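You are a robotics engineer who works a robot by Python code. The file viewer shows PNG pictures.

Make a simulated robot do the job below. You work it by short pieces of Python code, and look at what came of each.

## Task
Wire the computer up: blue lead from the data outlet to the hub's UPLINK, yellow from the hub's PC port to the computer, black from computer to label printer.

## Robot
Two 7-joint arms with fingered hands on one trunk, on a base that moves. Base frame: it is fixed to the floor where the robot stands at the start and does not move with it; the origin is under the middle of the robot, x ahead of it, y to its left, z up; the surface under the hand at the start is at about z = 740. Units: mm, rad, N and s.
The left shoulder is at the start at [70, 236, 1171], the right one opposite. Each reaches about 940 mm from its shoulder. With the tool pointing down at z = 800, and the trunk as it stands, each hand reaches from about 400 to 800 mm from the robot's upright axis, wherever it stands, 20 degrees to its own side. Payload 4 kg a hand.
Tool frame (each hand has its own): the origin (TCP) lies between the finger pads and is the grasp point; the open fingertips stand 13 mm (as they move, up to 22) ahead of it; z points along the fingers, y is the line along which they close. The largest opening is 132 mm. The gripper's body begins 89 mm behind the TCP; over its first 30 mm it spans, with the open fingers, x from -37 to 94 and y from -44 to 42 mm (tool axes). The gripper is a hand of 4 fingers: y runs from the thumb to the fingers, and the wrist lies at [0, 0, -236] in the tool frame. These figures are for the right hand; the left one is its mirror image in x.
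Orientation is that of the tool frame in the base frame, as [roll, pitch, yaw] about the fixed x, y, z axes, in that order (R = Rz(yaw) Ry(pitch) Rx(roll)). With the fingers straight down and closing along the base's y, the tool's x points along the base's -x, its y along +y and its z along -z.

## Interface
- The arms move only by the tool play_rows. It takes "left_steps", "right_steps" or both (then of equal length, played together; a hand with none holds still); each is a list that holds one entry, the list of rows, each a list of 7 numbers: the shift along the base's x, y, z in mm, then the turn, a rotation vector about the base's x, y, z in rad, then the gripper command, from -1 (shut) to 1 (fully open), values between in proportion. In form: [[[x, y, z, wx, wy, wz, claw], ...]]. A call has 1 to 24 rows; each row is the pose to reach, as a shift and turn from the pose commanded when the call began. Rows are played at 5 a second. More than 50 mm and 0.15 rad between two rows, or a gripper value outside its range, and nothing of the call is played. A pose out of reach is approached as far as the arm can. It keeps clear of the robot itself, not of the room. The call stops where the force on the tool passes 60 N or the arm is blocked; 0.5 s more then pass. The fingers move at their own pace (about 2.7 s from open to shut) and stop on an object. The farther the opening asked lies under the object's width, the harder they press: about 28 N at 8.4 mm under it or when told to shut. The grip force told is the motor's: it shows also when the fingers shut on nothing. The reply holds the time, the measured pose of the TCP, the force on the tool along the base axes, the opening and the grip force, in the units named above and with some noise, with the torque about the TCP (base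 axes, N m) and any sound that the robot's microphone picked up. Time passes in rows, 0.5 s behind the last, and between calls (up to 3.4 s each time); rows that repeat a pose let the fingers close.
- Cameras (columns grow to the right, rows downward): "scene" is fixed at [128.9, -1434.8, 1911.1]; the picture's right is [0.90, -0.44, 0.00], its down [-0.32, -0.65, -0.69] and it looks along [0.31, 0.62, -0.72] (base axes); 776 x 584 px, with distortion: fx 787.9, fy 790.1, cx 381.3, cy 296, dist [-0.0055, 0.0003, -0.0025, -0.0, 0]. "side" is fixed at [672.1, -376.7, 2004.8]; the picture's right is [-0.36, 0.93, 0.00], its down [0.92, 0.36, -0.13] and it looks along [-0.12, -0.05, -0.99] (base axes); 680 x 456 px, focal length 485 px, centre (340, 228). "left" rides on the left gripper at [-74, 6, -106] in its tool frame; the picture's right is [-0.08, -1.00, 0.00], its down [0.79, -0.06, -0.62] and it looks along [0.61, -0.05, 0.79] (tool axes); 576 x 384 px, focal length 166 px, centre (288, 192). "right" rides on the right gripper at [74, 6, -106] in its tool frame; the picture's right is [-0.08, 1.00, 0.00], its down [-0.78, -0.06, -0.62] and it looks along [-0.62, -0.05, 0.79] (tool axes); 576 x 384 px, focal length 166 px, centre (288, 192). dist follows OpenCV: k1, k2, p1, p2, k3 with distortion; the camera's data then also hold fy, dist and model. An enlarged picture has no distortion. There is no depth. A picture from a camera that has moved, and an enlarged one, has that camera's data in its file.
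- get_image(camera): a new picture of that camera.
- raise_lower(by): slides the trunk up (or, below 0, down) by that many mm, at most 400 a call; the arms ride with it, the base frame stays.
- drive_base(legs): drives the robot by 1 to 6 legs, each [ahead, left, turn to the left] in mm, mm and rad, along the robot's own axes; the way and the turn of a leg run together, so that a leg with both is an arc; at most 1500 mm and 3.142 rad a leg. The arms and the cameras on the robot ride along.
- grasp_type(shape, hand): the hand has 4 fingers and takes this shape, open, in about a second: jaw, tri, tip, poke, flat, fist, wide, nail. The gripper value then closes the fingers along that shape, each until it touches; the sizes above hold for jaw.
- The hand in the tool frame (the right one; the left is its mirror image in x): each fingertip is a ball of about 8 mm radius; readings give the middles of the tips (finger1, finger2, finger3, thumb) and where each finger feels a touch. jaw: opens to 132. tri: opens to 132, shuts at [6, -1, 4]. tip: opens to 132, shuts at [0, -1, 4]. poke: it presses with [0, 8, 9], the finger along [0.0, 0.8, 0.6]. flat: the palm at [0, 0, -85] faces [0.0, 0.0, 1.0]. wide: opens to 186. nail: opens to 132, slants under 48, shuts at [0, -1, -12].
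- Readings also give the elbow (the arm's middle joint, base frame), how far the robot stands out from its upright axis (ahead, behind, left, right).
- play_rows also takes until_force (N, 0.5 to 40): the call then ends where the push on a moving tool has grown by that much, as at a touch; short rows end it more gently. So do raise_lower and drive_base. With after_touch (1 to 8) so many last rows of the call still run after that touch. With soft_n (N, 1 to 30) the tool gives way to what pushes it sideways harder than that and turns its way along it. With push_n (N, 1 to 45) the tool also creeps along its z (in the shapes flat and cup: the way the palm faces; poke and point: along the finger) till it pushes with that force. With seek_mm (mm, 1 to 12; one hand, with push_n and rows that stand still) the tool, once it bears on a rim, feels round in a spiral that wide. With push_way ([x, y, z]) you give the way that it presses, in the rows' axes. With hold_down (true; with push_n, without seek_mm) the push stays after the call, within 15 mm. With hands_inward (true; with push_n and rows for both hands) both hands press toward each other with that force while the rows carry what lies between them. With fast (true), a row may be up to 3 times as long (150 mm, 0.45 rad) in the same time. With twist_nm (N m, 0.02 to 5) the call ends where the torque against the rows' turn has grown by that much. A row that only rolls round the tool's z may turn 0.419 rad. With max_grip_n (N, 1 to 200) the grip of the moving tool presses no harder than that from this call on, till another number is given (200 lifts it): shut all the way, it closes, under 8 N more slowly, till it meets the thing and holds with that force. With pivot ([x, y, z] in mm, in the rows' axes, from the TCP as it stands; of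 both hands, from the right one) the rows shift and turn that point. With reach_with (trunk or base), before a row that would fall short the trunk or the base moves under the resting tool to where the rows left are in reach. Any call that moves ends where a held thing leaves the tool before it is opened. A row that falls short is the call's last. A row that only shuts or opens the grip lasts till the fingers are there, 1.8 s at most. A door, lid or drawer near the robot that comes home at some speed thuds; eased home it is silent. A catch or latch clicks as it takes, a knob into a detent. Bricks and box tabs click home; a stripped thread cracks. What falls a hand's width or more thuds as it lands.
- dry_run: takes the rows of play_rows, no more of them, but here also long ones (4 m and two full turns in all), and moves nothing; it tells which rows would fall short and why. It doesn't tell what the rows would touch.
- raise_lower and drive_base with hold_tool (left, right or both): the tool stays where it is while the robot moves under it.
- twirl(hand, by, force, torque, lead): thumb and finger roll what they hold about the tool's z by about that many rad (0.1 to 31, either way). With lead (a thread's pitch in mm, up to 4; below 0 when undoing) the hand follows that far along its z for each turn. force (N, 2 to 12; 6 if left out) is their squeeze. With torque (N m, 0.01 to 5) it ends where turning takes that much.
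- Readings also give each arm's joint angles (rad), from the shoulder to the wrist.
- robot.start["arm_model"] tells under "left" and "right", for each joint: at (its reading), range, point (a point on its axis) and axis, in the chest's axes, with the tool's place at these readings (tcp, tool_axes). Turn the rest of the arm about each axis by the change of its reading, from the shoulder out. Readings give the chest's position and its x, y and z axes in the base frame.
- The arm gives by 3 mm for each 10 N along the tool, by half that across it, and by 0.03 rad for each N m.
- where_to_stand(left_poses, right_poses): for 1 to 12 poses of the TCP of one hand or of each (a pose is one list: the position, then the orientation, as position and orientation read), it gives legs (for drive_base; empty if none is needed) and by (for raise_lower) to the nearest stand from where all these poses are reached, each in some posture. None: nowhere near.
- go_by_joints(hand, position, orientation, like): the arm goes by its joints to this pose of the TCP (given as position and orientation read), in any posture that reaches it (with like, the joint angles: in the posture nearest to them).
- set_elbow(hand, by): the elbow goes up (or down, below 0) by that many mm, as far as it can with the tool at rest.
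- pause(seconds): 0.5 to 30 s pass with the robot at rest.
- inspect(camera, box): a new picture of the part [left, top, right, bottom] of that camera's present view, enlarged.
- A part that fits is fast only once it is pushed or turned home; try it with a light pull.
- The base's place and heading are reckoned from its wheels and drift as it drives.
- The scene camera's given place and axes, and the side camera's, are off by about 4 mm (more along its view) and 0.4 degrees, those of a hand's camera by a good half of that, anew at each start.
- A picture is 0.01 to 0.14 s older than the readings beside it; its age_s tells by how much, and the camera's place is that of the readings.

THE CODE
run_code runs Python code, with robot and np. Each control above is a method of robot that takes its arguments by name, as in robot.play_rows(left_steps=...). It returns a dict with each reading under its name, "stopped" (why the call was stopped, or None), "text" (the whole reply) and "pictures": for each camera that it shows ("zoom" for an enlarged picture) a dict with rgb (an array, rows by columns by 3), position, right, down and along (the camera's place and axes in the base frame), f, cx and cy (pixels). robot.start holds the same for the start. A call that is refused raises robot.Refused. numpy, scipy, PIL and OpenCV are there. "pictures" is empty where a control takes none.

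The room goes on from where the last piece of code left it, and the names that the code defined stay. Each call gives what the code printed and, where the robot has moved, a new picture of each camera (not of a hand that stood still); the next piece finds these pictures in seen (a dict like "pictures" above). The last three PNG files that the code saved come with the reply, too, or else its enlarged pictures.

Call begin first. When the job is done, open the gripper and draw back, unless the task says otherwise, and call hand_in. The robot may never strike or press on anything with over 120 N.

Request:
begin()

```text
The code runs in /workdir/runs/start0.
clock: 0.0
left_position: [335.3, -13.0, 1117.7]
left_orientation: [3.139, -0.001, 3.141]
left_wrist_force: [-1.2, 0.0, 0.7]
left_ft_torque: [-0.01, 0.0, -0.01]
left_finger_gap: 131.7
left_grasp_force: 0.1
left_shape: jaw
left_fingertips: [[-22.6, 74.1, 4.8], [-0.7, 73.2, 5.0], [23.2, 74.5, 4.9], [-1.1, -76.1, 3.9]]
left_joint angles: [2.328, 0.229, -1.473, 2.009, -1.459, 0.777, -1.276]
left_elbow: [318.6, 285.2, 1412.4]
right_position: [394.1, -489.6, 1074.0]
right_orientation: [3.14, -0.002, -3.14]
right_wrist_force: [-0.1, -0.5, -0.6]
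right_ft_torque: [0.0, -0.02, 0.0]
right_finger_gap: 131.8
right_grasp_force: 0.1
right_shape: jaw
right_fingertips: [[22.9, 74.2, 5.0], [0.7, 73.8, 4.8], [-23.4, 73.3, 5.3], [0.1, -74.6, 3.4]]
right_joint angles: [0.009, 2.208, 0.127, 1.897, -1.461, 0.641, 0.403]
right_elbow: [97.3, -511.0, 1381.6]
trunk travel left (down, up): [-650.0, 290.0]
robot x, y, heading: [-1.6, -0.9, 0.001]
stands out: [445.0, 288.0, 345.0, 596.0]
chest position: [3.1, -2.5, 1169.0]
chest axes: [[1.0, 0.0, -0.0024], [0.0, 1.0, 0.0016], [0.0024, -0.0016, 1.0]]
at 0 s; pictures: scene, right, left, side
```

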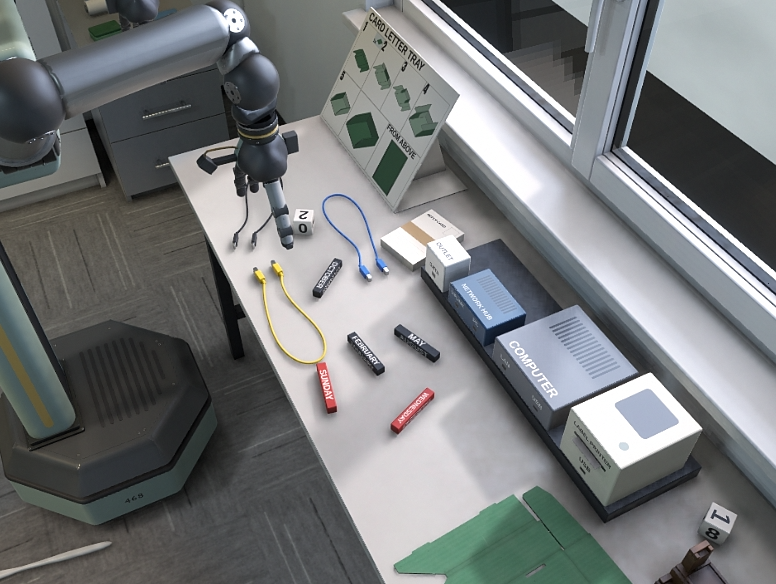

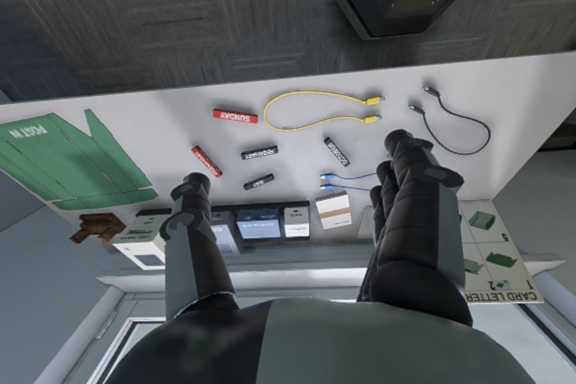

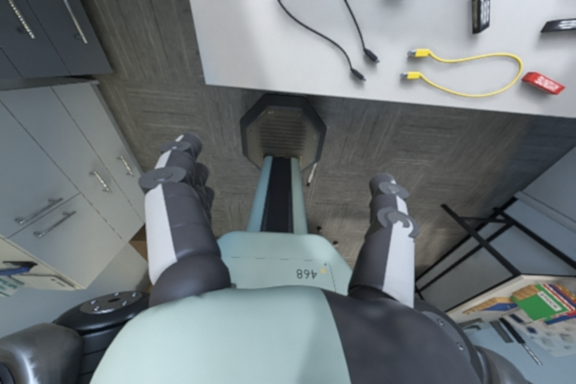

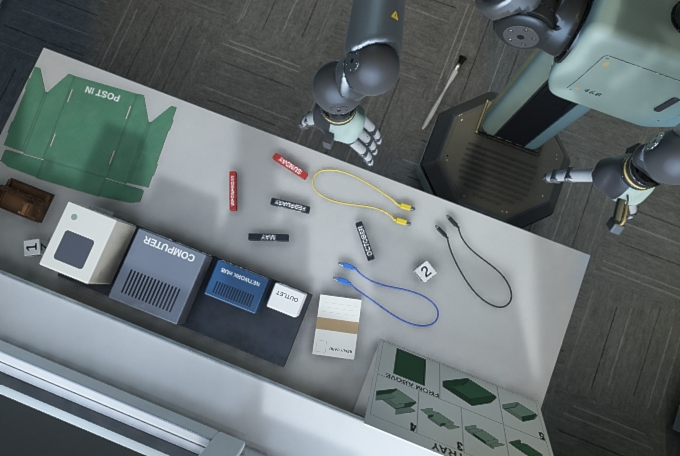

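```python
print(robot.start.keys())
for c,p in robot.start['pictures'].items():
    print(c,{k:(v if k!='rgb' else v.shape) for k,v in p.items()})
a=robot.inspect(camera='scene',box=[400,220,560,380])
b=robot.inspect(camera='scene',box=[480,330,680,520])
c=robot.inspect(camera='scene',box=[210,170,410,320])
print(a['text'])
print({k:(v if k!='rgb' else v.shape) for k,v in a['pictures']['zoom'].items()})
print(robot.start['arm_model'])
```

```text
dict_keys(['stopped', 'text', 'clock', 'left_position', 'left_orientation', 'left_wrist_force', 'left_ft_torque', 'left_finger_gap', 'left_grasp_force', 'left_shape', 'left_fingertips', 'left_joint angles', 'left_elbow', 'right_position', 'right_orientation', 'right_wrist_force', 'right_ft_torque', 'right_finger_gap', 'right_grasp_force', 'right_shape', 'right_fingertips', 'right_joint angles', 'right_elbow', 'trunk travel left (down, up)', 'robot x, y, heading', 'stands out', 'chest position', 'chest axes', 'pictures', 'arm_model'])
scene {'position': array([  128.9, -1434.8,  1911.1]), 'right': array([ 0.8961, -0.4438,  0.    ]), 'down': array([-0.3211, -0.6484, -0.6903]), 'along': array([ 0.3064,  0.6186, -0.7235]), 'f': 787.9, 'cx': 381.3, 'cy': 296.0, 'fy': 790.1, 'dist': array([-0.0055,  0.0003, -0.0025, -0.    ,  0.    ]), 'model': 'radial', 'age_s': 0.055, 'rgb': (584, 776, 3)}
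right {'position': array([ 320.9, -482.4, 1180.6]), 'right': array([7.930e-02, 9.969e-01, 4.000e-04]), 'down': array([ 0.7853, -0.0627,  0.6159]), 'along': array([ 0.614 , -0.0485, -0.7878]), 'f': 165.9, 'cx': 288.0, 'cy': 192.0, 'age_s': 0.017, 'rgb': (384, 576, 3)}
left {'position': array([ 409.1,   -7.4, 1221.3]), 'right': array([ 7.860e-02, -9.969e-01, -6.000e-04]), 'down': array([-0.7839, -0.0622,  0.6178]), 'along': array([-0.6159, -0.0481, -0.7864]), 'f': 165.9, 'cx': 288.0, 'cy': 192.0, 'age_s': 0.04, 'rgb': (384, 576, 3)}
side {'position': array([ 672.1, -376.7, 2004.8]), 'right': array([-0.3639,  0.9314,  0.    ]), 'down': array([ 0.9234,  0.3608, -0.1311]), 'along': array([-0.1221, -0.0477, -0.9914]), 'f': 485.4, 'cx': 340.0, 'cy': 228.0, 'age_s': 0.069, 'rgb': (456, 680, 3)}
3.65 times; it has an f, cx and cy of its own
{'position': array([  128.9, -1434.8,  1911.1]), 'right': array([ 0.8961, -0.4438,  0.    ]), 'down': array([-0.3211, -0.6484, -0.6903]), 'along': array([ 0.3064,  0.6186, -0.7235]), 'f': 2878.6, 'cx': 27.1, 'cy': 276.7, 'age_s': 0.055, 'rgb': (584, 776, 3)}
{'left': {'at': [2.32809, 0.22899, -1.47236, 2.00957, -1.45962, 0.77685, -1.27636], 'range': [[-1.15192, 2.96706], [-0.40143, 2.56563], [-2.56563, 2.56563], [0.03491, 2.51327], [-1.46608, 1.46608], [-2.00713, 2.00713], [-3.00197, 3.00197]], 'point': [[67.1, 164.2, 0.2], [67.1, 237.4, 0.1], [140.7, 261.2, 69.9], [315.4, 286.3, 240.1], [277.1, 6.9, 240.4], [329.9, -9.1, 184.6], [330.1, -9.2, 129.6]], 'axis': [[0.0, -1.0, 0.0016], [-0.6888, 0.0012, 0.725], [-0.706, -0.2281, -0.6704], [0.7016, -0.0969, -0.7059], [-0.6799, 0.2051, -0.704], [0.2895, 0.9572, -0.0008], [-0.0037, 0.0019, 1.0]], 'slides': [False, False, False, False, False, False, False], 'tcp': [330.8, -9.5, -51.7], 'tool_axes': [[-1.0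, -0.0007, -0.0037], [-0.0007, 1.0, -0.0019], [0.0037, -0.0019, -1.0]]}, 'right': {'at': [0.00925, 2.20802, 0.12654, 1.89752, -1.46154, 0.64106, 0.40247], 'range': [[-1.15192, 2.96706], [-0.40143, 2.56563], [-2.56563, 2.56563], [0.03491, 2.51327], [-1.46608, 1.46608], [-2.00713, 2.00713], [-3.00197, 3.00197]], 'point': [[67.1, -160.4, 0.7], [67.1, -233.6, 0.8], [66.4, -317.3, 63.0], [95.8, -510.1, 211.5], [369.1, -441.0, 206.7], [387.7, -484.4, 144.0], [388.0, -484.5, 89.0]], 'axis': [[0.0, -1.0, 0.0016], [-0.9999, 0.0, -0.0117], [-0.0069, -0.8028, 0.5963], [-0.1355, 0.5915, 0.7948], [0.3114, -0.7361, 0.601], [0.9202, 0.3915, 0.0028], [0.004, -0.0022, -1.0]], 'slides': [False, False, False, False, False, False, False], 'tcp': [388.7, -484.9, -92.4], 'tool_axes': [[-1.0, 0.0002, -0.004], [0.0002, 1.0, -0.0022], [0.004, -0.0022, -1.0]]}}
at 0 s; pictures: 002_zoom.png, 003_zoom.png, 004_zoom.png
```

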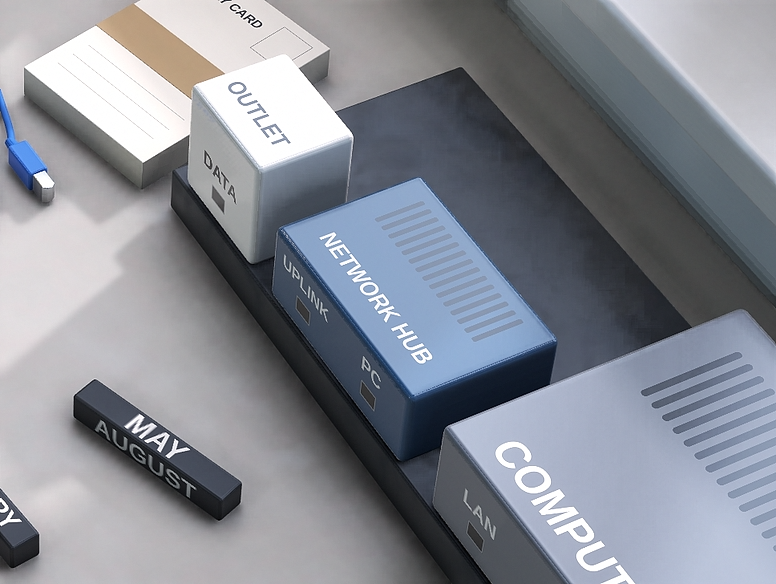

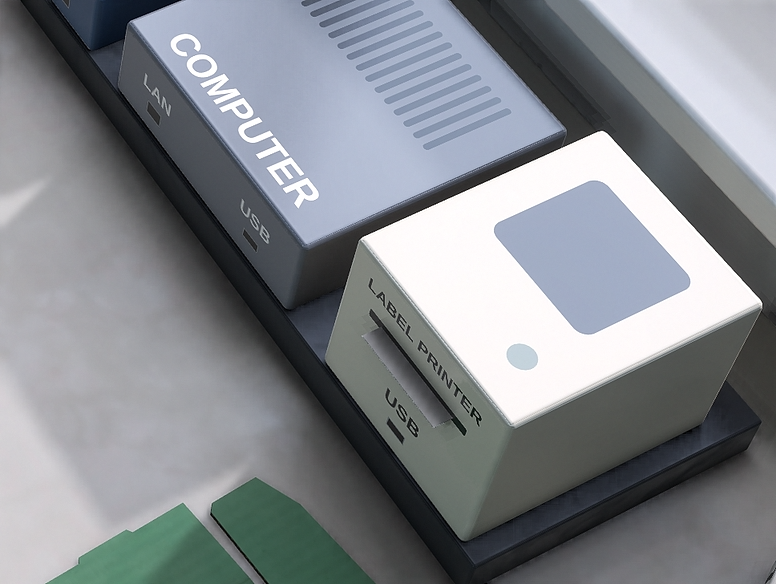

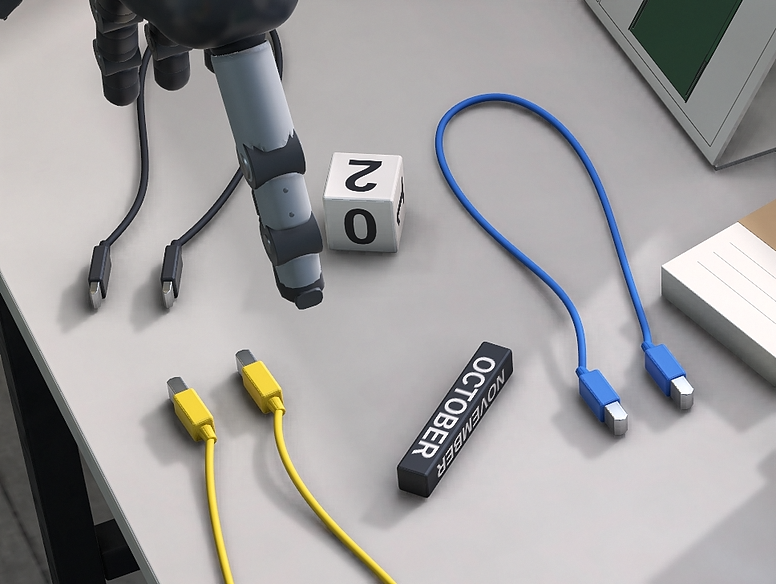

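```python
import cv2, json
from PIL import Image
from scipy.spatial.transform import Rotation as Rot
np.set_printoptions(precision=3,suppress=True,linewidth=160)
def ray(p,u,v):
    fy=p.get('fy',p['f'])
    x=(u-p['cx'])/p['f']; y=(v-p['cy'])/fy
    if 'dist' in p:
        K=np.array([[p['f'],0,p['cx']],[0,fy,p['cy']],[0,0,1]])
        x,y=cv2.undistortPoints(np.array([[[u,v]]],float),K,np.array(p['dist']))[0,0]
    d=np.array(p['along'])+x*np.array(p['right'])+y*np.array(p['down'])
    return np.array(p['position'],float),d/np.linalg.norm(d)
def onz(p,u,v,z):
    o,d=ray(p,u,v); return o+d*(z-o[2])/d[2]
def onplane(p,u,v,p0,n):
    o,d=ray(p,u,v); return o+d*np.dot(np.array(p0)-o,n)/np.dot(d,n)
def proj(p,X):
    X=np.array(X,float)-p['position']; z=X@p['along']
    return np.array([p['cx']+p['f']*(X@p['right'])/z, p['cy']+p.get('fy',p['f'])*(X@p['down'])/z])
def tri(obs):
    A=np.zeros((3,3));b=np.zeros(3);rs=[]
    for p,u,v in obs:
        o,d=ray(p,u,v);M=np.eye(3)-np.outer(d,d);A+=M;b+=M@o;rs.append((o,M))
    X=np.linalg.solve(A,b)
    return X,np.array([np.linalg.norm(M@(X-o)) for o,M in rs])
Z={}
def zoom(cam,box,name=None):
    r=robot.inspect(camera=cam,box=[int(round(x)) for x in box]); p=r['pictures']['zoom']
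    if name: Z[name]=p
    return p
zoom('scene',[215,215,305,295],'s_yb');zoom('scene',[335,235,425,305],'s_bl');zoom('side',[390,185,480,245],'t_yb')
```

```text
at 0 s; pictures: 005_zoom.png, 006_zoom.png, 007_zoom.png
```

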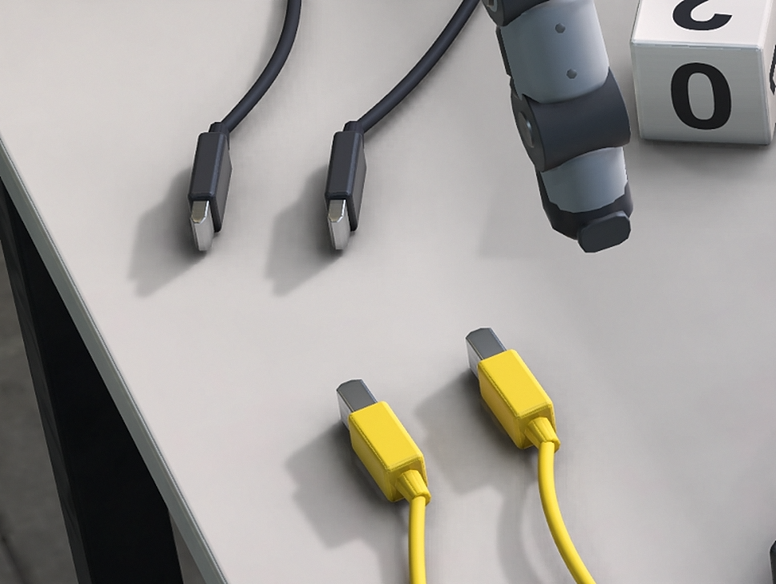

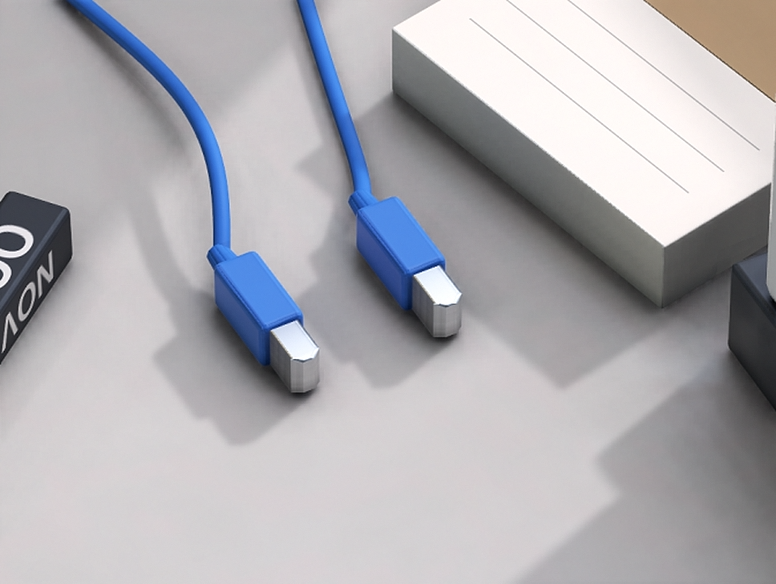

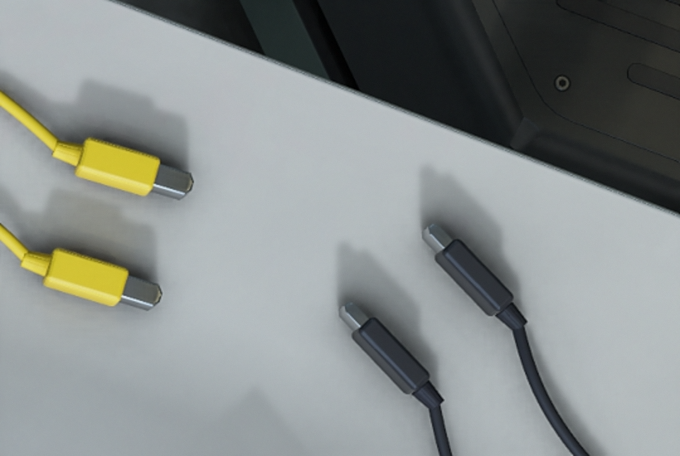

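```python
zoom('side',[310,240,400,300],'t_bl');zoom('side',[190,240,330,340],'t_hub');zoom('side',[30,190,220,330],'t_pc')
```

```text
at 0 s; pictures: 008_zoom.png, 009_zoom.png, 010_zoom.png
```

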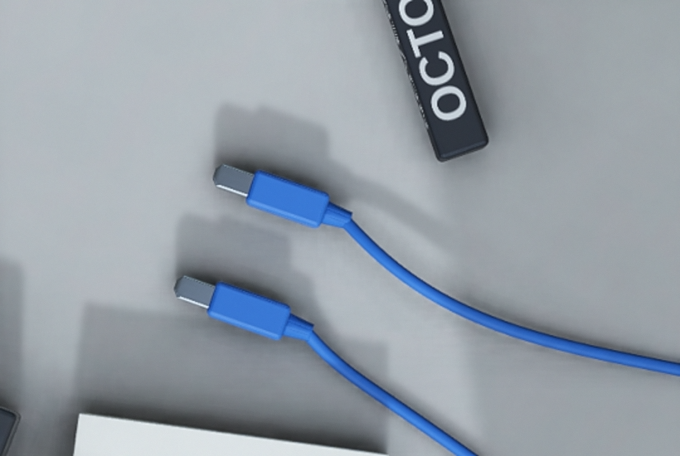

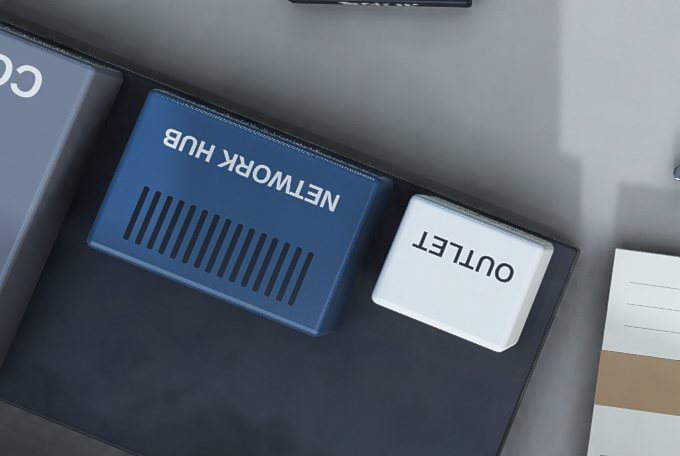

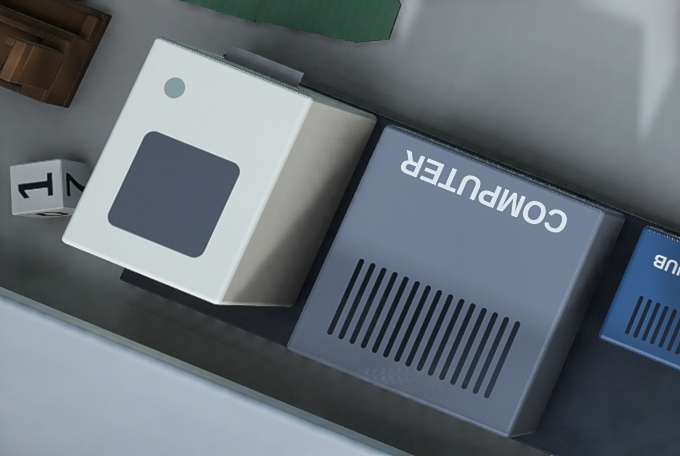

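```python
zoom('scene',[415,250,505,340],'s_so1');zoom('scene',[480,340,570,430],'s_so2');zoom('scene',[550,420,640,500],'s_so3')
print('yellow1',tri([(Z['s_yb'],386,434),(Z['t_yb'],119,163)]))
print('yellow2',tri([(Z['s_yb'],516,382),(Z['t_yb'],88,274)]))
print('black1',tri([(Z['s_yb'],207,165),(Z['t_yb'],474,278)]))
print('black2',tri([(Z['s_yb'],343,165),(Z['t_yb'],391,356)]))
print('blue1',tri([(Z['s_bl'],259,289),(Z['t_bl'],288,200)]))
print('blue2',tri([(Z['s_bl'],401,234),(Z['t_bl'],249,313)]))
```

```text
yellow1 (array([ 410.558, -300.435,  778.541]), array([3.069, 3.069]))
yellow2 (array([ 450.308, -297.113,  778.68 ]), array([3.34, 3.34]))
black1 (array([ 403.145, -174.823,  780.484]), array([1.788, 1.788]))
black2 (array([ 438.515, -192.034,  780.261]), array([2.097, 2.097]))
blue1 (array([ 607.564, -382.852,  778.63 ]), array([3.609, 3.609]))
blue2 (array([ 647.223, -381.357,  779.012]), array([3.593, 3.593]))
at 0 s; pictures: 011_zoom.png, 012_zoom.png, 013_zoom.png
```

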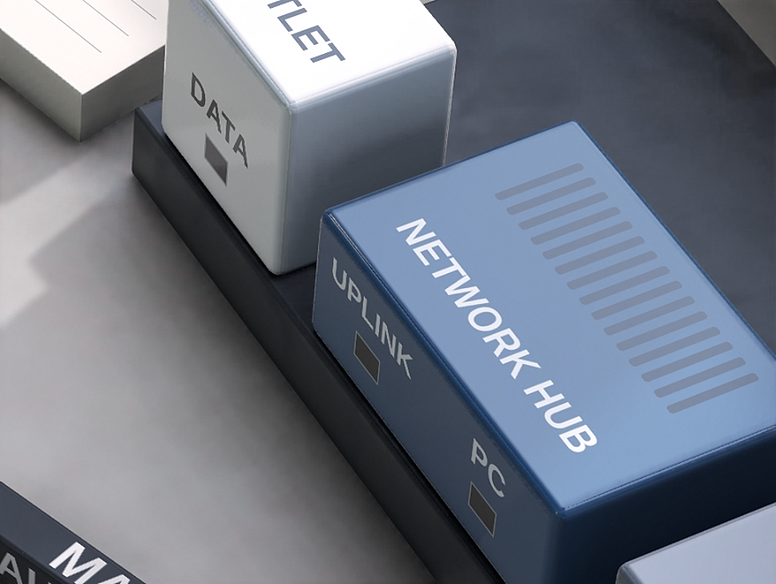

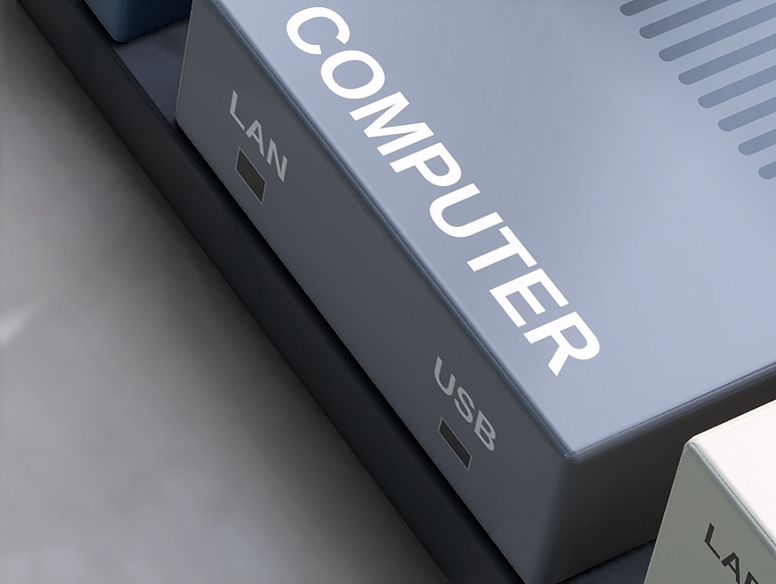

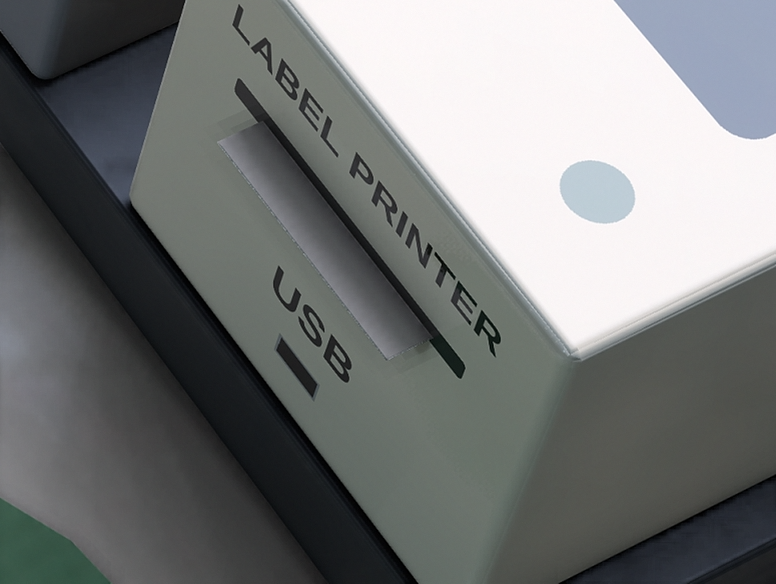

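```python
# device corners
print('outlet top front right(-y)',tri([(Z['s_so1'],291,105),(Z['t_hub'],411,198)]))
print('hub top front -y',tri([(Z['s_so1'],558,514),(Z['t_hub'],151,92)]))
print('hub top front +y',tri([(Z['s_so1'],323,211),(Z['t_hub'],383,181)]))
print('hub top back +y',tri([(Z['s_so1'],577,121),(Z['t_hub'],318,336)]))
print('pc top front -y',tri([(Z['s_so2'],570,456),(Z['t_pc'],385,126)]))
print('printer top front -y',tri([(Z['s_so3'],574,358),(Z['t_pc'],157,39)]))
print('card bottom corner',tri([(Z['s_bl'],392,28),(Z['t_bl'],390,453)]))
print('card top corner',tri([(Z['s_bl'],664,247),(Z['t_bl'],80,413)]))
S0=robot.start['pictures']
print('table corner',tri([(S0['scene'],168,156),(S0['side'],590,254),(S0['left'],205,85)]))
```

```text
outlet top front right(-y) (array([ 710.785, -525.345,  867.666]), array([3.358, 3.358]))
hub top front -y (array([ 710.615, -677.319,  841.898]), array([3.965, 3.965]))
hub top front +y (array([ 709.884, -546.173,  842.848]), array([4.679, 4.679]))
hub top back +y (array([ 796.074, -547.199,  842.872]), array([4.892, 4.892]))
pc top front -y (array([ 710.659, -883.061,  851.278]), array([4.255, 4.255]))
printer top front -y (array([  711.647, -1039.111,   899.773]), array([4.753, 4.753]))
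card bottom corner (array([ 673.589, -321.907,  788.777]), array([4.084, 4.084]))
card top corner (array([ 698.614, -421.524,  787.13 ]), array([4.177, 4.177]))
table corner (array([354.08 , 176.626, 777.259]), array([2.936, 2.096, 1.068]))
at 0 s; pictures: none, as the robot has not moved
```

```python
def sock(p,cs):
    P=np.array([onplane(p,u,v,[710,0,0],[1,0,0]) for u,v in cs])
    print(P.mean(0),'w',(P[0,1]-P[1,1]+P[3,1]-P[2,1])/2,'h',(P[0,2]-P[3,2]+P[1,2]-P[2,2])/2)
sock(Z['s_so1'],[(206,134),(228,161),(226,185),(205,158)])
sock(Z['s_so1'],[(357,331),(381,362),(378,385),(354,354)])
sock(Z['s_so1'],[(473,481),(497,513),(494,537),(469,505)])
sock(Z['s_so2'],[(239,148),(266,181),(263,204),(236,170)])
sock(Z['s_so2'],[(442,419),(471,456),(468,470),(439,433)])
sock(Z['s_so3'],[(280,336),(318,385),(314,399),(276,349)])
for u,v in [(135,107),(132,171),(277,275),(315,330)]:
    print(onplane(Z['s_so1'],u,v,[710,0,0],[1,0,0]),onplane(Z['s_so1'],u,v,[700,0,0],[1,0,0]))
# plug dims
for nm,pts in [('t_yb',[(86,138),(160,158),(150,196),(76,176),(194,186),(54,151)]),('t_yb',[(457,238),(514,297),(493,317),(434,257),(425,227),(521,326)])]:
    P=np.array([onz(Z[nm],u,v,778) for u,v in pts]);print(P)
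zoom('right',[340,80,400,135],'r1');zoom('left',[340,35,440,100],'l1')
```

```text
[ 710.    -493.641  817.599] w 13.38725370770959 h 10.17354621203799
[ 710.    -584.744  817.038] w 13.909259253526784 h 10.1706606783506
[ 710.    -650.092  816.97 ] w 13.46128673145239 h 10.504467757972634
[ 710.    -750.581  816.104] w 13.521307309165763 h 9.33951746074547
[ 710.    -849.413  815.153] w 13.338152086555624 h 6.062410863788955
[ 710.    -982.693  814.996] w 13.783696213338317 h 5.299337616604021
[ 710.    -443.53   796.076] [ 700.    -460.588  815.264]
[ 710.    -443.695  768.038] [ 700.    -460.751  787.709]
[ 710.    -532.659  803.483] [ 700.    -548.183  822.544]
[ 710.    -555.862  801.482] [ 700.    -570.988  820.578]
[[ 403.613 -312.457  778.   ]
 [ 400.936 -286.658  778.   ]
 [ 414.437 -285.292  778.   ]
 [ 417.121 -311.054  778.   ]
 [ 405.783 -272.586  778.   ]
 [ 411.77  -321.014  778.   ]]
[[ 390.144 -183.524  778.   ]
 [ 402.139 -158.816  778.   ]
 [ 411.145 -163.139  778.   ]
 [ 399.102 -188.584  778.   ]
 [ 390.535 -194.883  778.   ]
 [ 410.596 -153.314  778.   ]]
at 0 s; pictures: 014_zoom.png, 015_zoom.png
```

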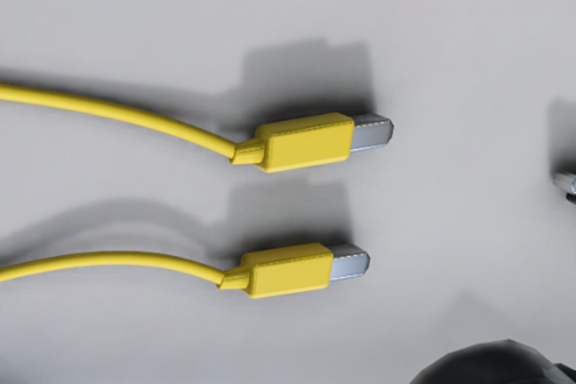

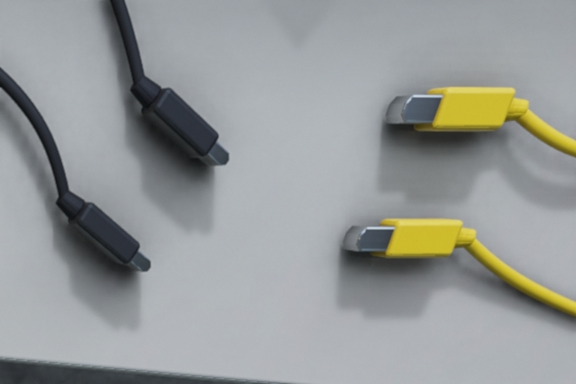

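```python
import time
print('brush',onz(S0['side'],423,128,0),onz(S0['side'],462,57,0))
def hold(g,n=3,hand='right',**k):
    return robot.play_rows(**{hand+'_steps':[[[0,0,0,0,0,0,g]]*n]},**k)
for sh in ['tri','nail','tip']:
    r=robot.grasp_type(shape=sh,hand='right'); print(sh,r['right_finger_gap'],r['right_fingertips'])
    for g in [-0.4,-0.75,-1]:
        r=hold(g,8); print('  ',g,r['right_finger_gap'],r['right_fingertips'])
print(r['text'])
```

```text
brush [-106.543 -299.3      0.   ] [-470.83  -250.941    0.   ]
tri 131.9 [[22.9, 74.2, 5.0], [0.7, 73.8, 4.8], [-22.8, 100.4, -10.6], [0.5, -75.2, 4.2]]
   -0.4 39.5 [[23.3, 28.1, 5.5], [-0.2, 28.4, 5.0], [-22.8, 100.4, -10.6], [0.5, -30.2, 3.7]]
   -0.75 15.3 [[23.1, 16.6, 5.2], [-0.4, 16.1, 4.7], [-22.5, 103.8, -11.6], [0.1, -17.7, 3.2]]
   -1 0.0 [[23.1, -10.8, -3.0], [0.4, 7.5, 5.9], [-23.6, 81.5, 1.9], [0.5, -2.5, 0.4]]
nail 132.1 [[22.6, 97.3, -7.5], [-0.5, 71.7, 6.3], [-23.5, 101.0, -10.8], [0.0, -66.1, 6.3]]
   -0.4 38.6 [[22.6, 97.3, -7.5], [0.1, 27.8, -10.3], [-22.4, 102.2, -12.4], [0.6, -28.4, -11.8]]
   -0.75 16.5 [[23.2, 101.2, -9.7], [0.2, 16.7, -11.3], [-22.9, 101.2, -10.5], [-0.3, -17.7, -13.4]]
   -1 0.0 [[23.3, 85.7, 0.9], [-0.2, 3.1, -11.9], [-23.3, 86.7, 0.5], [0.1, -7.5, -12.6]]
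tip 131.9 [[22.9, 99.5, -9.7], [0.0, 69.9, 6.7], [-23.3, 100.2, -9.9], [-0.3, -70.3, 5.7]]
   -0.4 39.2 [[22.5, 102.7, -12.3], [-0.1, 27.6, 4.1], [-22.7, 103.2, -11.8], [-0.2, -30.2, 4.2]]
   -0.75 16.4 [[23.0, 99.7, -9.1], [0.0, 15.8, 4.8], [-22.8, 100.3, -9.3], [0.0, -17.9, 3.3]]
   -1 0.1 [[22.9, 86.3, 1.2], [-0.4, 5.0, 4.5], [-23.3, 85.3, 0.3], [0.5, -6.4, 2.4]]
clock: 30.0
left_position: [335.5, -13.1, 1117.6]
left_orientation: [3.139, -0.001, 3.141]
left_wrist_force: [0.3, 0.0, 0.0]
left_mean force: [0.15, -0.02, 0.18]
left_ft_torque: [-0.03, -0.02, -0.01]
left_finger_gap: 131.7
left_grasp_force: 0.0
left_shape: jaw
left_fingertips: [[-22.6, 74.1, 4.8], [-0.7, 73.2, 5.0], [23.2, 74.5, 4.9], [-1.1, -76.1, 3.9]]
left_joint angles: [2.328, 0.229, -1.473, 2.007, -1.461, 0.777, -1.278]
left_elbow: [318.6, 285.2, 1412.4]
right_position: [393.2, -486.5, 1076.0]
right_orientation: [3.14, -0.002, -3.14]
right_wrist_force: [-0.6, -0.1, -0.3]
right_mean force: [0.03, 0.03, 0.03]
right_ft_torque: [-0.01, 0.03, -0.01]
right_finger_gap: 0.1
right_grasp_force: 27.9
right_shape: tip
right_fingertips: [[22.9, 86.3, 1.2], [-0.4, 5.0, 4.5], [-23.3, 85.3, 0.3], [0.5, -6.4, 2.4]]
right_joint angles: [0.014, 2.21, 0.127, 1.901, -1.466, 0.646, 0.403]
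right_elbow: [98.5, -511.0, 1380.6]
right joints allow a turn about the tool's z of: [2.443, -3.491]
trunk travel left (down, up): [-650.0, 290.0]
robot x, y, heading: [-1.6, -0.9, 0.001]
stands out: [444.0, 288.0, 345.0, 596.0]
chest position: [3.1, -2.5, 1169.0]
chest axes: [[1.0, 0.0, -0.0024], [0.0, 1.0, 0.0016], [0.0024, -0.0016, 1.0]]
at 30 s; pictures: scene, right, side
```

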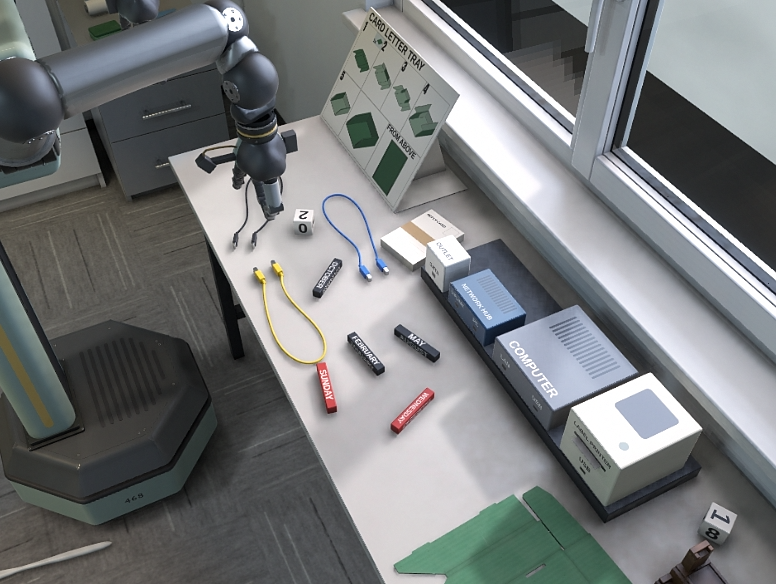

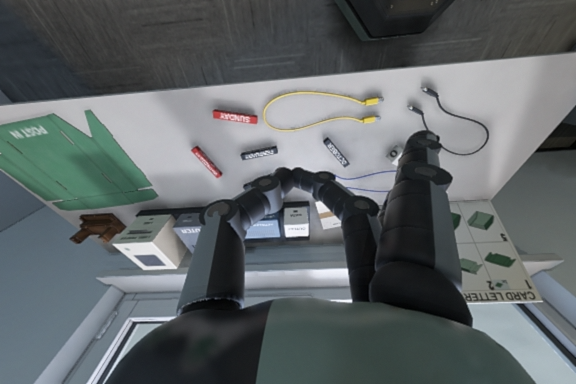

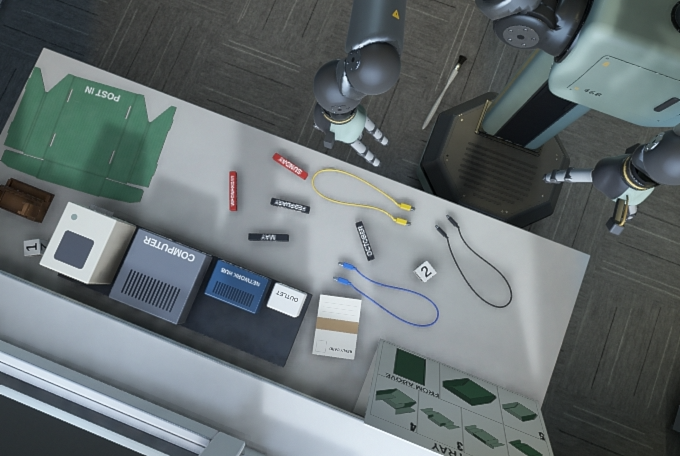

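```python
print(tri([(S0['scene'],110,543),(S0['side'],423,128)]))
zoom('scene',[0,300,320,584],'floor');zoom('side',[390,30,600,240],'floor2');zoom('left',[200,60,400,260],'floor3')
```

```text
(array([ -82.603, -303.747,   45.909]), array([6.258, 6.258]))
at 30 s; pictures: 029_zoom.png, 030_zoom.png, 031_zoom.png
```

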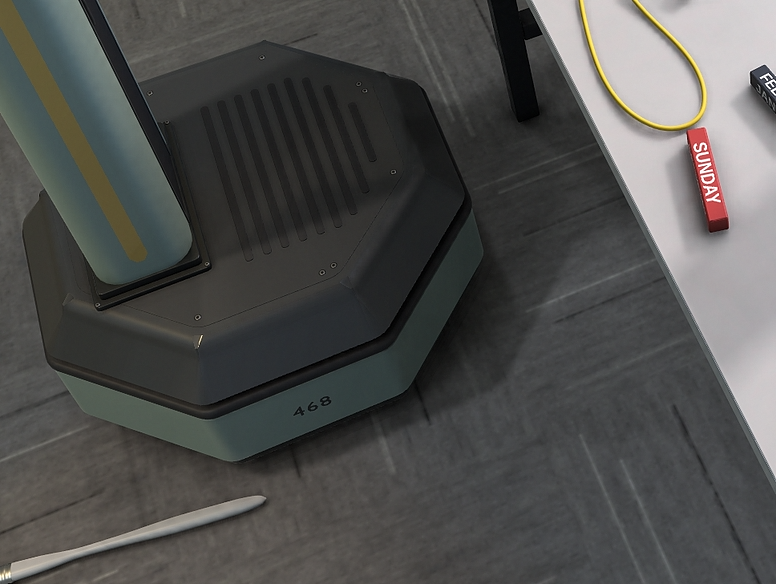

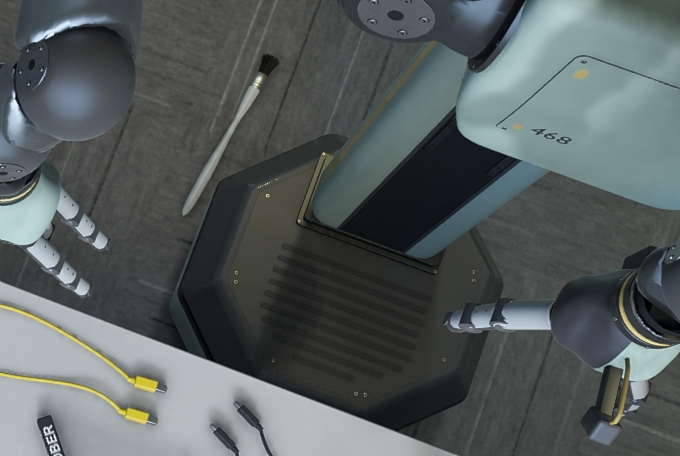

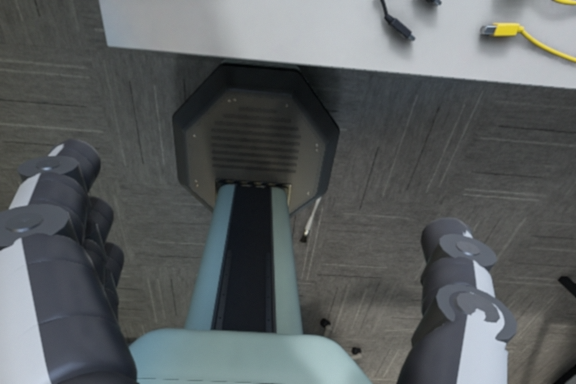

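```python
F=Z['floor'];G=Z['floor2']
print('leg',onz(F,516,121,0),onz(F,539,115,0))
print('brush',onz(F,266,498,5),onz(G,184,215,5))
for a,b in [((208,416),(220,181)),((386,343),(178,294))]:
    print(tri([(F,*a),(G,*b)]))
for a in [(47,362),(208,416),(386,343),(471,208),(425,88)]: print(onz(F,*a,150))
for a in [(88,417),(233,462),(409,392),(484,257)]: print(onz(F,*a,20))
for a in [(331,135),(220,181),(178,294),(372,428),(468,400),(502,283)]: print(onz(G,*a,150))
print(robot.where_to_stand(right_poses=[[690,-983,817,3.14,0.52,3.14],[690,-750,817,3.14,0.52,3.14]]))
```

```text
leg [403.809 160.736  -0.   ] [439.116 156.372   0.   ]
brush [ -77.694 -284.319    5.   ] [-100.523 -297.259    5.   ]
(array([ -98.451, -269.869,  206.682]), array([6.265, 6.265]))
(array([ 117.805, -266.991,  203.741]), array([2.947, 2.947]))
[-263.452  -72.213  150.   ]
[-100.313 -235.435  150.   ]
[ 120.072 -232.117  150.   ]
[279.348 -80.33  150.   ]
[285.613 150.868 150.   ]
[-256.76   -79.396   20.   ]
[-102.318 -226.197   20.   ]
[ 126.032 -228.606   20.   ]
[280.686 -69.367  20.   ]
[-286.712 -103.106  150.   ]
[-129.177 -263.739  150.   ]
[  98.385 -262.386  150.   ]
[202.369 142.303 150.   ]
[ 92.413 285.431 150.   ]
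[-133.98   276.263  150.   ]
{'stopped': None, 'text': 'legs: [[225.0, -300.0, 0.0]]\nby: 0.0', 'legs': [[225.0, -300.0, 0.0]], 'by': 0.0, 'pictures': {}}
at 30 s; pictures: scene, side
```

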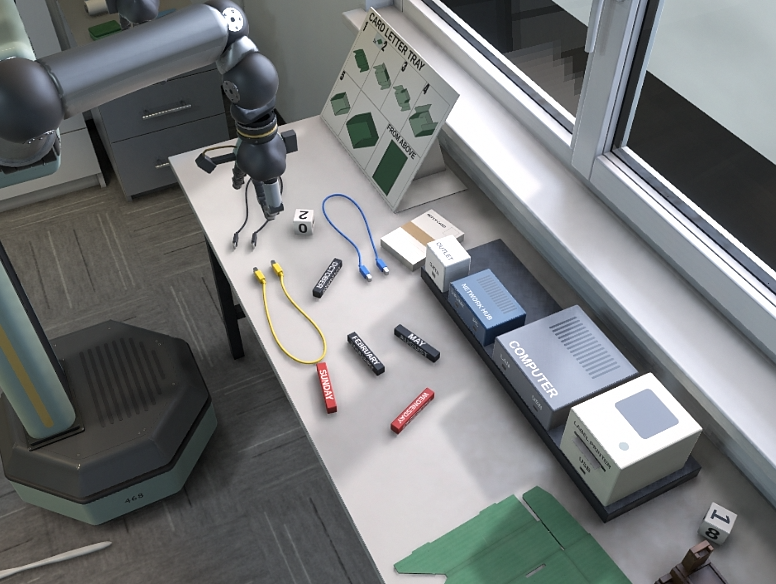

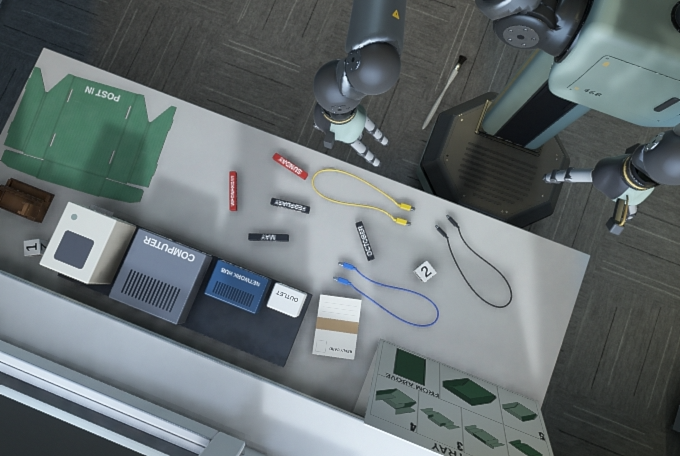

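```python
ST={'r':r}
def upd(r):
    if 'right_position' in r: ST['r']=r
    return r
def pose(h,r=None):
    r=r or ST['r']
    return np.array(r[h+'_position'],float),Rot.from_euler('xyz',r[h+'_orientation']).as_matrix()
GR={'left':1.0,'right':-1.0}
def gap2g(mm): return float(np.clip(mm/66.0-1,-1,1))
def Rg(h,psi,th,roll=0,flip=False):
    psi,th,roll=np.radians([psi,th,roll])
    d=np.array([np.cos(psi),np.sin(psi),0]);ez=np.array([0,0,1.])
    z=np.sin(th)*d-np.cos(th)*ez; x=-np.cos(th)*d-np.sin(th)*ez
    if (h=='left')!=flip: x=-x
    R=np.column_stack([x,np.cross(z,x),z])
    return Rot.from_rotvec(d*roll).as_matrix()@R
def eul(R): return Rot.from_matrix(R).as_euler('xyz').tolist()
def brief(r,h):
    p,R=pose(h,r)
    print(h,'p',p,'z',R[:,2],'F',r.get(h+'_mean force',r[h+'_wrist_force']),'T',r[h+'_ft_torque'],'gap',r[h+'_finger_gap'],'gf',r[h+'_grasp_force'],'stop',r['stopped'])
    known=('clock','left_','right_','trunk travel','robot x','stands out','chest ','right joints','left joints')
    for l in r['text'].split('\n'):
        if not l.startswith(known) : print('   >',l)
def mkrows(h,p,R,g=None,step=40,astep=0.13,n=None):
    p0,R0=pose(h)
    dp=(np.array(p,float)-p0) if p is not None else np.zeros(3)
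    w=Rot.from_matrix(R@R0.T).as_rotvec() if R is not None else np.zeros(3)
    if n is None: n=max(1,int(np.ceil(max(np.linalg.norm(dp)/step,np.linalg.norm(w)/astep))))
    g=GR[h] if g is None else g
    return [[*(dp*(i+1)/n),*(w*(i+1)/n),g] for i in range(n)]
def play(h,rows,q=False,**k):
    rows=[[float(x) for x in r_] for r_ in rows]
    r=upd(robot.play_rows(**{h+'_steps':[rows]},**k)); GR[h]=rows[-1][6]
    if not q or r['stopped']: brief(r,h)
    return r
def go(h,p=None,R=None,g=None,step=40,astep=0.13,extra=1,q=False,**k):
    while True:
        rows=mkrows(h,p,R,g,step,astep)
        if len(rows)+extra<=24: return play(h,rows+[rows[-1]]*extra,q=q,**k)
        r=play(h,rows[:20],q=True,**k)
        if r['stopped']: return r
def rel(h,d,w=(0,0,0),g=None,step=40,astep=0.13,extra=1,q=False,**k):
    d=np.array(d,float);w=np.array(w,float)
    n=max(1,int(np.ceil(max(np.linalg.norm(d)/step,np.linalg.norm(w)/astep))))
    g=GR[h] if g is None else g
    rows=[[*(d*(i+1)/n),*(w*(i+1)/n),g] for i in range(n)]
    return play(h,rows+[rows[-1]]*extra,q=q,**k)
def grip(h,mm,n=4,q=False,**k):
    return play(h,[[0,0,0,0,0,0,gap2g(mm)]]*n,q=q,**k)
def dry(h,p,R):
    print(robot.dry_run(**{h+'_steps':[[[float(x) for x in r_] for r_ in mkrows(h,p,R,n=8)]]})['text'])
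dry('right',[600,-520,900],Rg('right',0,30))
grip('right',40)
r=go('right',[600,-520,900],Rg('right',0,30))
print(r['right_joint angles'],r['right_elbow'])
```

```text
every row is in reach
right fingertips at the last pose, as now bent (base frame): [[580.0, -435.0, 887.0], [602.0, -516.0, 896.0], [620.0, -435.0, 910.0], [601.0, -527.0, 898.0]]
right p [ 393.2 -486.5 1076. ] z [-0.002  0.002 -1.   ] F [-0.04, 0.06, 0.0] T [0.05, -0.02, -0.01] gap 39.3 gf 0.0 stop None
right p [ 604.8 -521.8  899.8] z [ 0.499 -0.002 -0.866] F [-0.3, 0.2, -0.2] T [0.0, 0.01, 0.0] gap 39.3 gf 0.0 stop None
[-0.592, 2.025, 0.209, 1.703, -0.611, 0.082, 0.49] [186.0, -544.7, 1286.7]
at 34 s; pictures: scene, right, side
```

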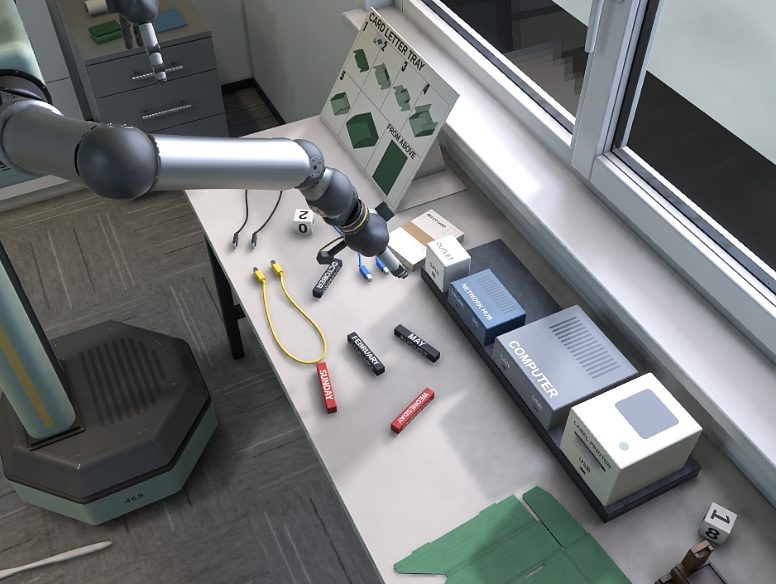

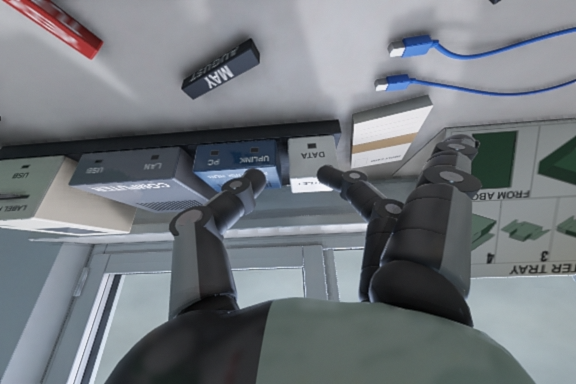

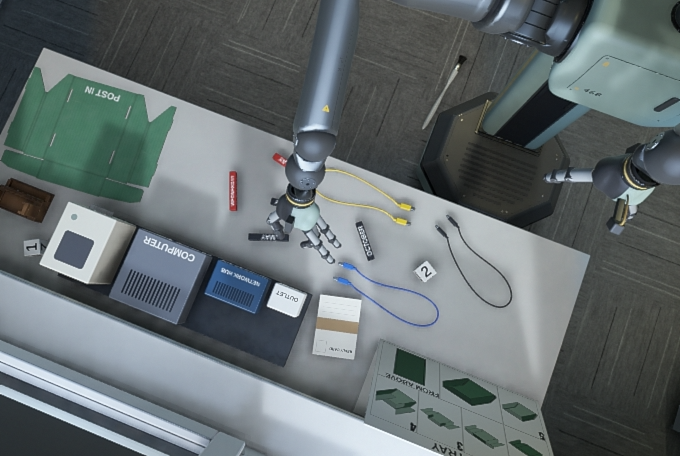

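```python
CNT=[0]
def flipcam(p):
    q=dict(p);H,W=p['rgb'].shape[:2]
    q['rgb']=np.ascontiguousarray(p['rgb'][::-1,::-1]);q['right']=-np.array(p['right']);q['down']=-np.array(p['down'])
    q['cx']=W-p['cx'];q['cy']=H-p['cy'];return q
def save(img,name):
    CNT[0]+=1;Image.fromarray(np.asarray(img).astype(np.uint8)).save(f'v{CNT[0]:03d}_{name}.png')
def upscale(p,s):
    q=dict(p);q['rgb']=cv2.resize(p['rgb'],None,fx=s,fy=s,interpolation=cv2.INTER_CUBIC)
    for k in ('f','cx','cy'): q[k]=p[k]*s
    return q
def look(cam,X,name,w=96,show=True,s=2,gam=1.0):
    p=robot.get_image(camera=cam)['pictures'][cam]
    H,W=p['rgb'].shape[:2];u,v=proj(p,X);hh=w*H/W
    u=np.clip(u,w/2,W-w/2);v=np.clip(v,hh/2,H-hh/2)
    z=zoom(cam,[u-w/2,v-hh/2,u+w/2,v+hh/2])
    if cam in('left','right'):
        z=flipcam(z)
    if s!=1: z=upscale(z,s)
    z['st']=ST['r'];Z[name]=z
    if show: save(255*(z['rgb']/255.)**gam,name)
    return z
look('right',[710,-540,817],'a_so');look('right',[625,-385,772],'a_bl');
```

```text
at 34 s; pictures: v001_a_so.png, v002_a_bl.png
```

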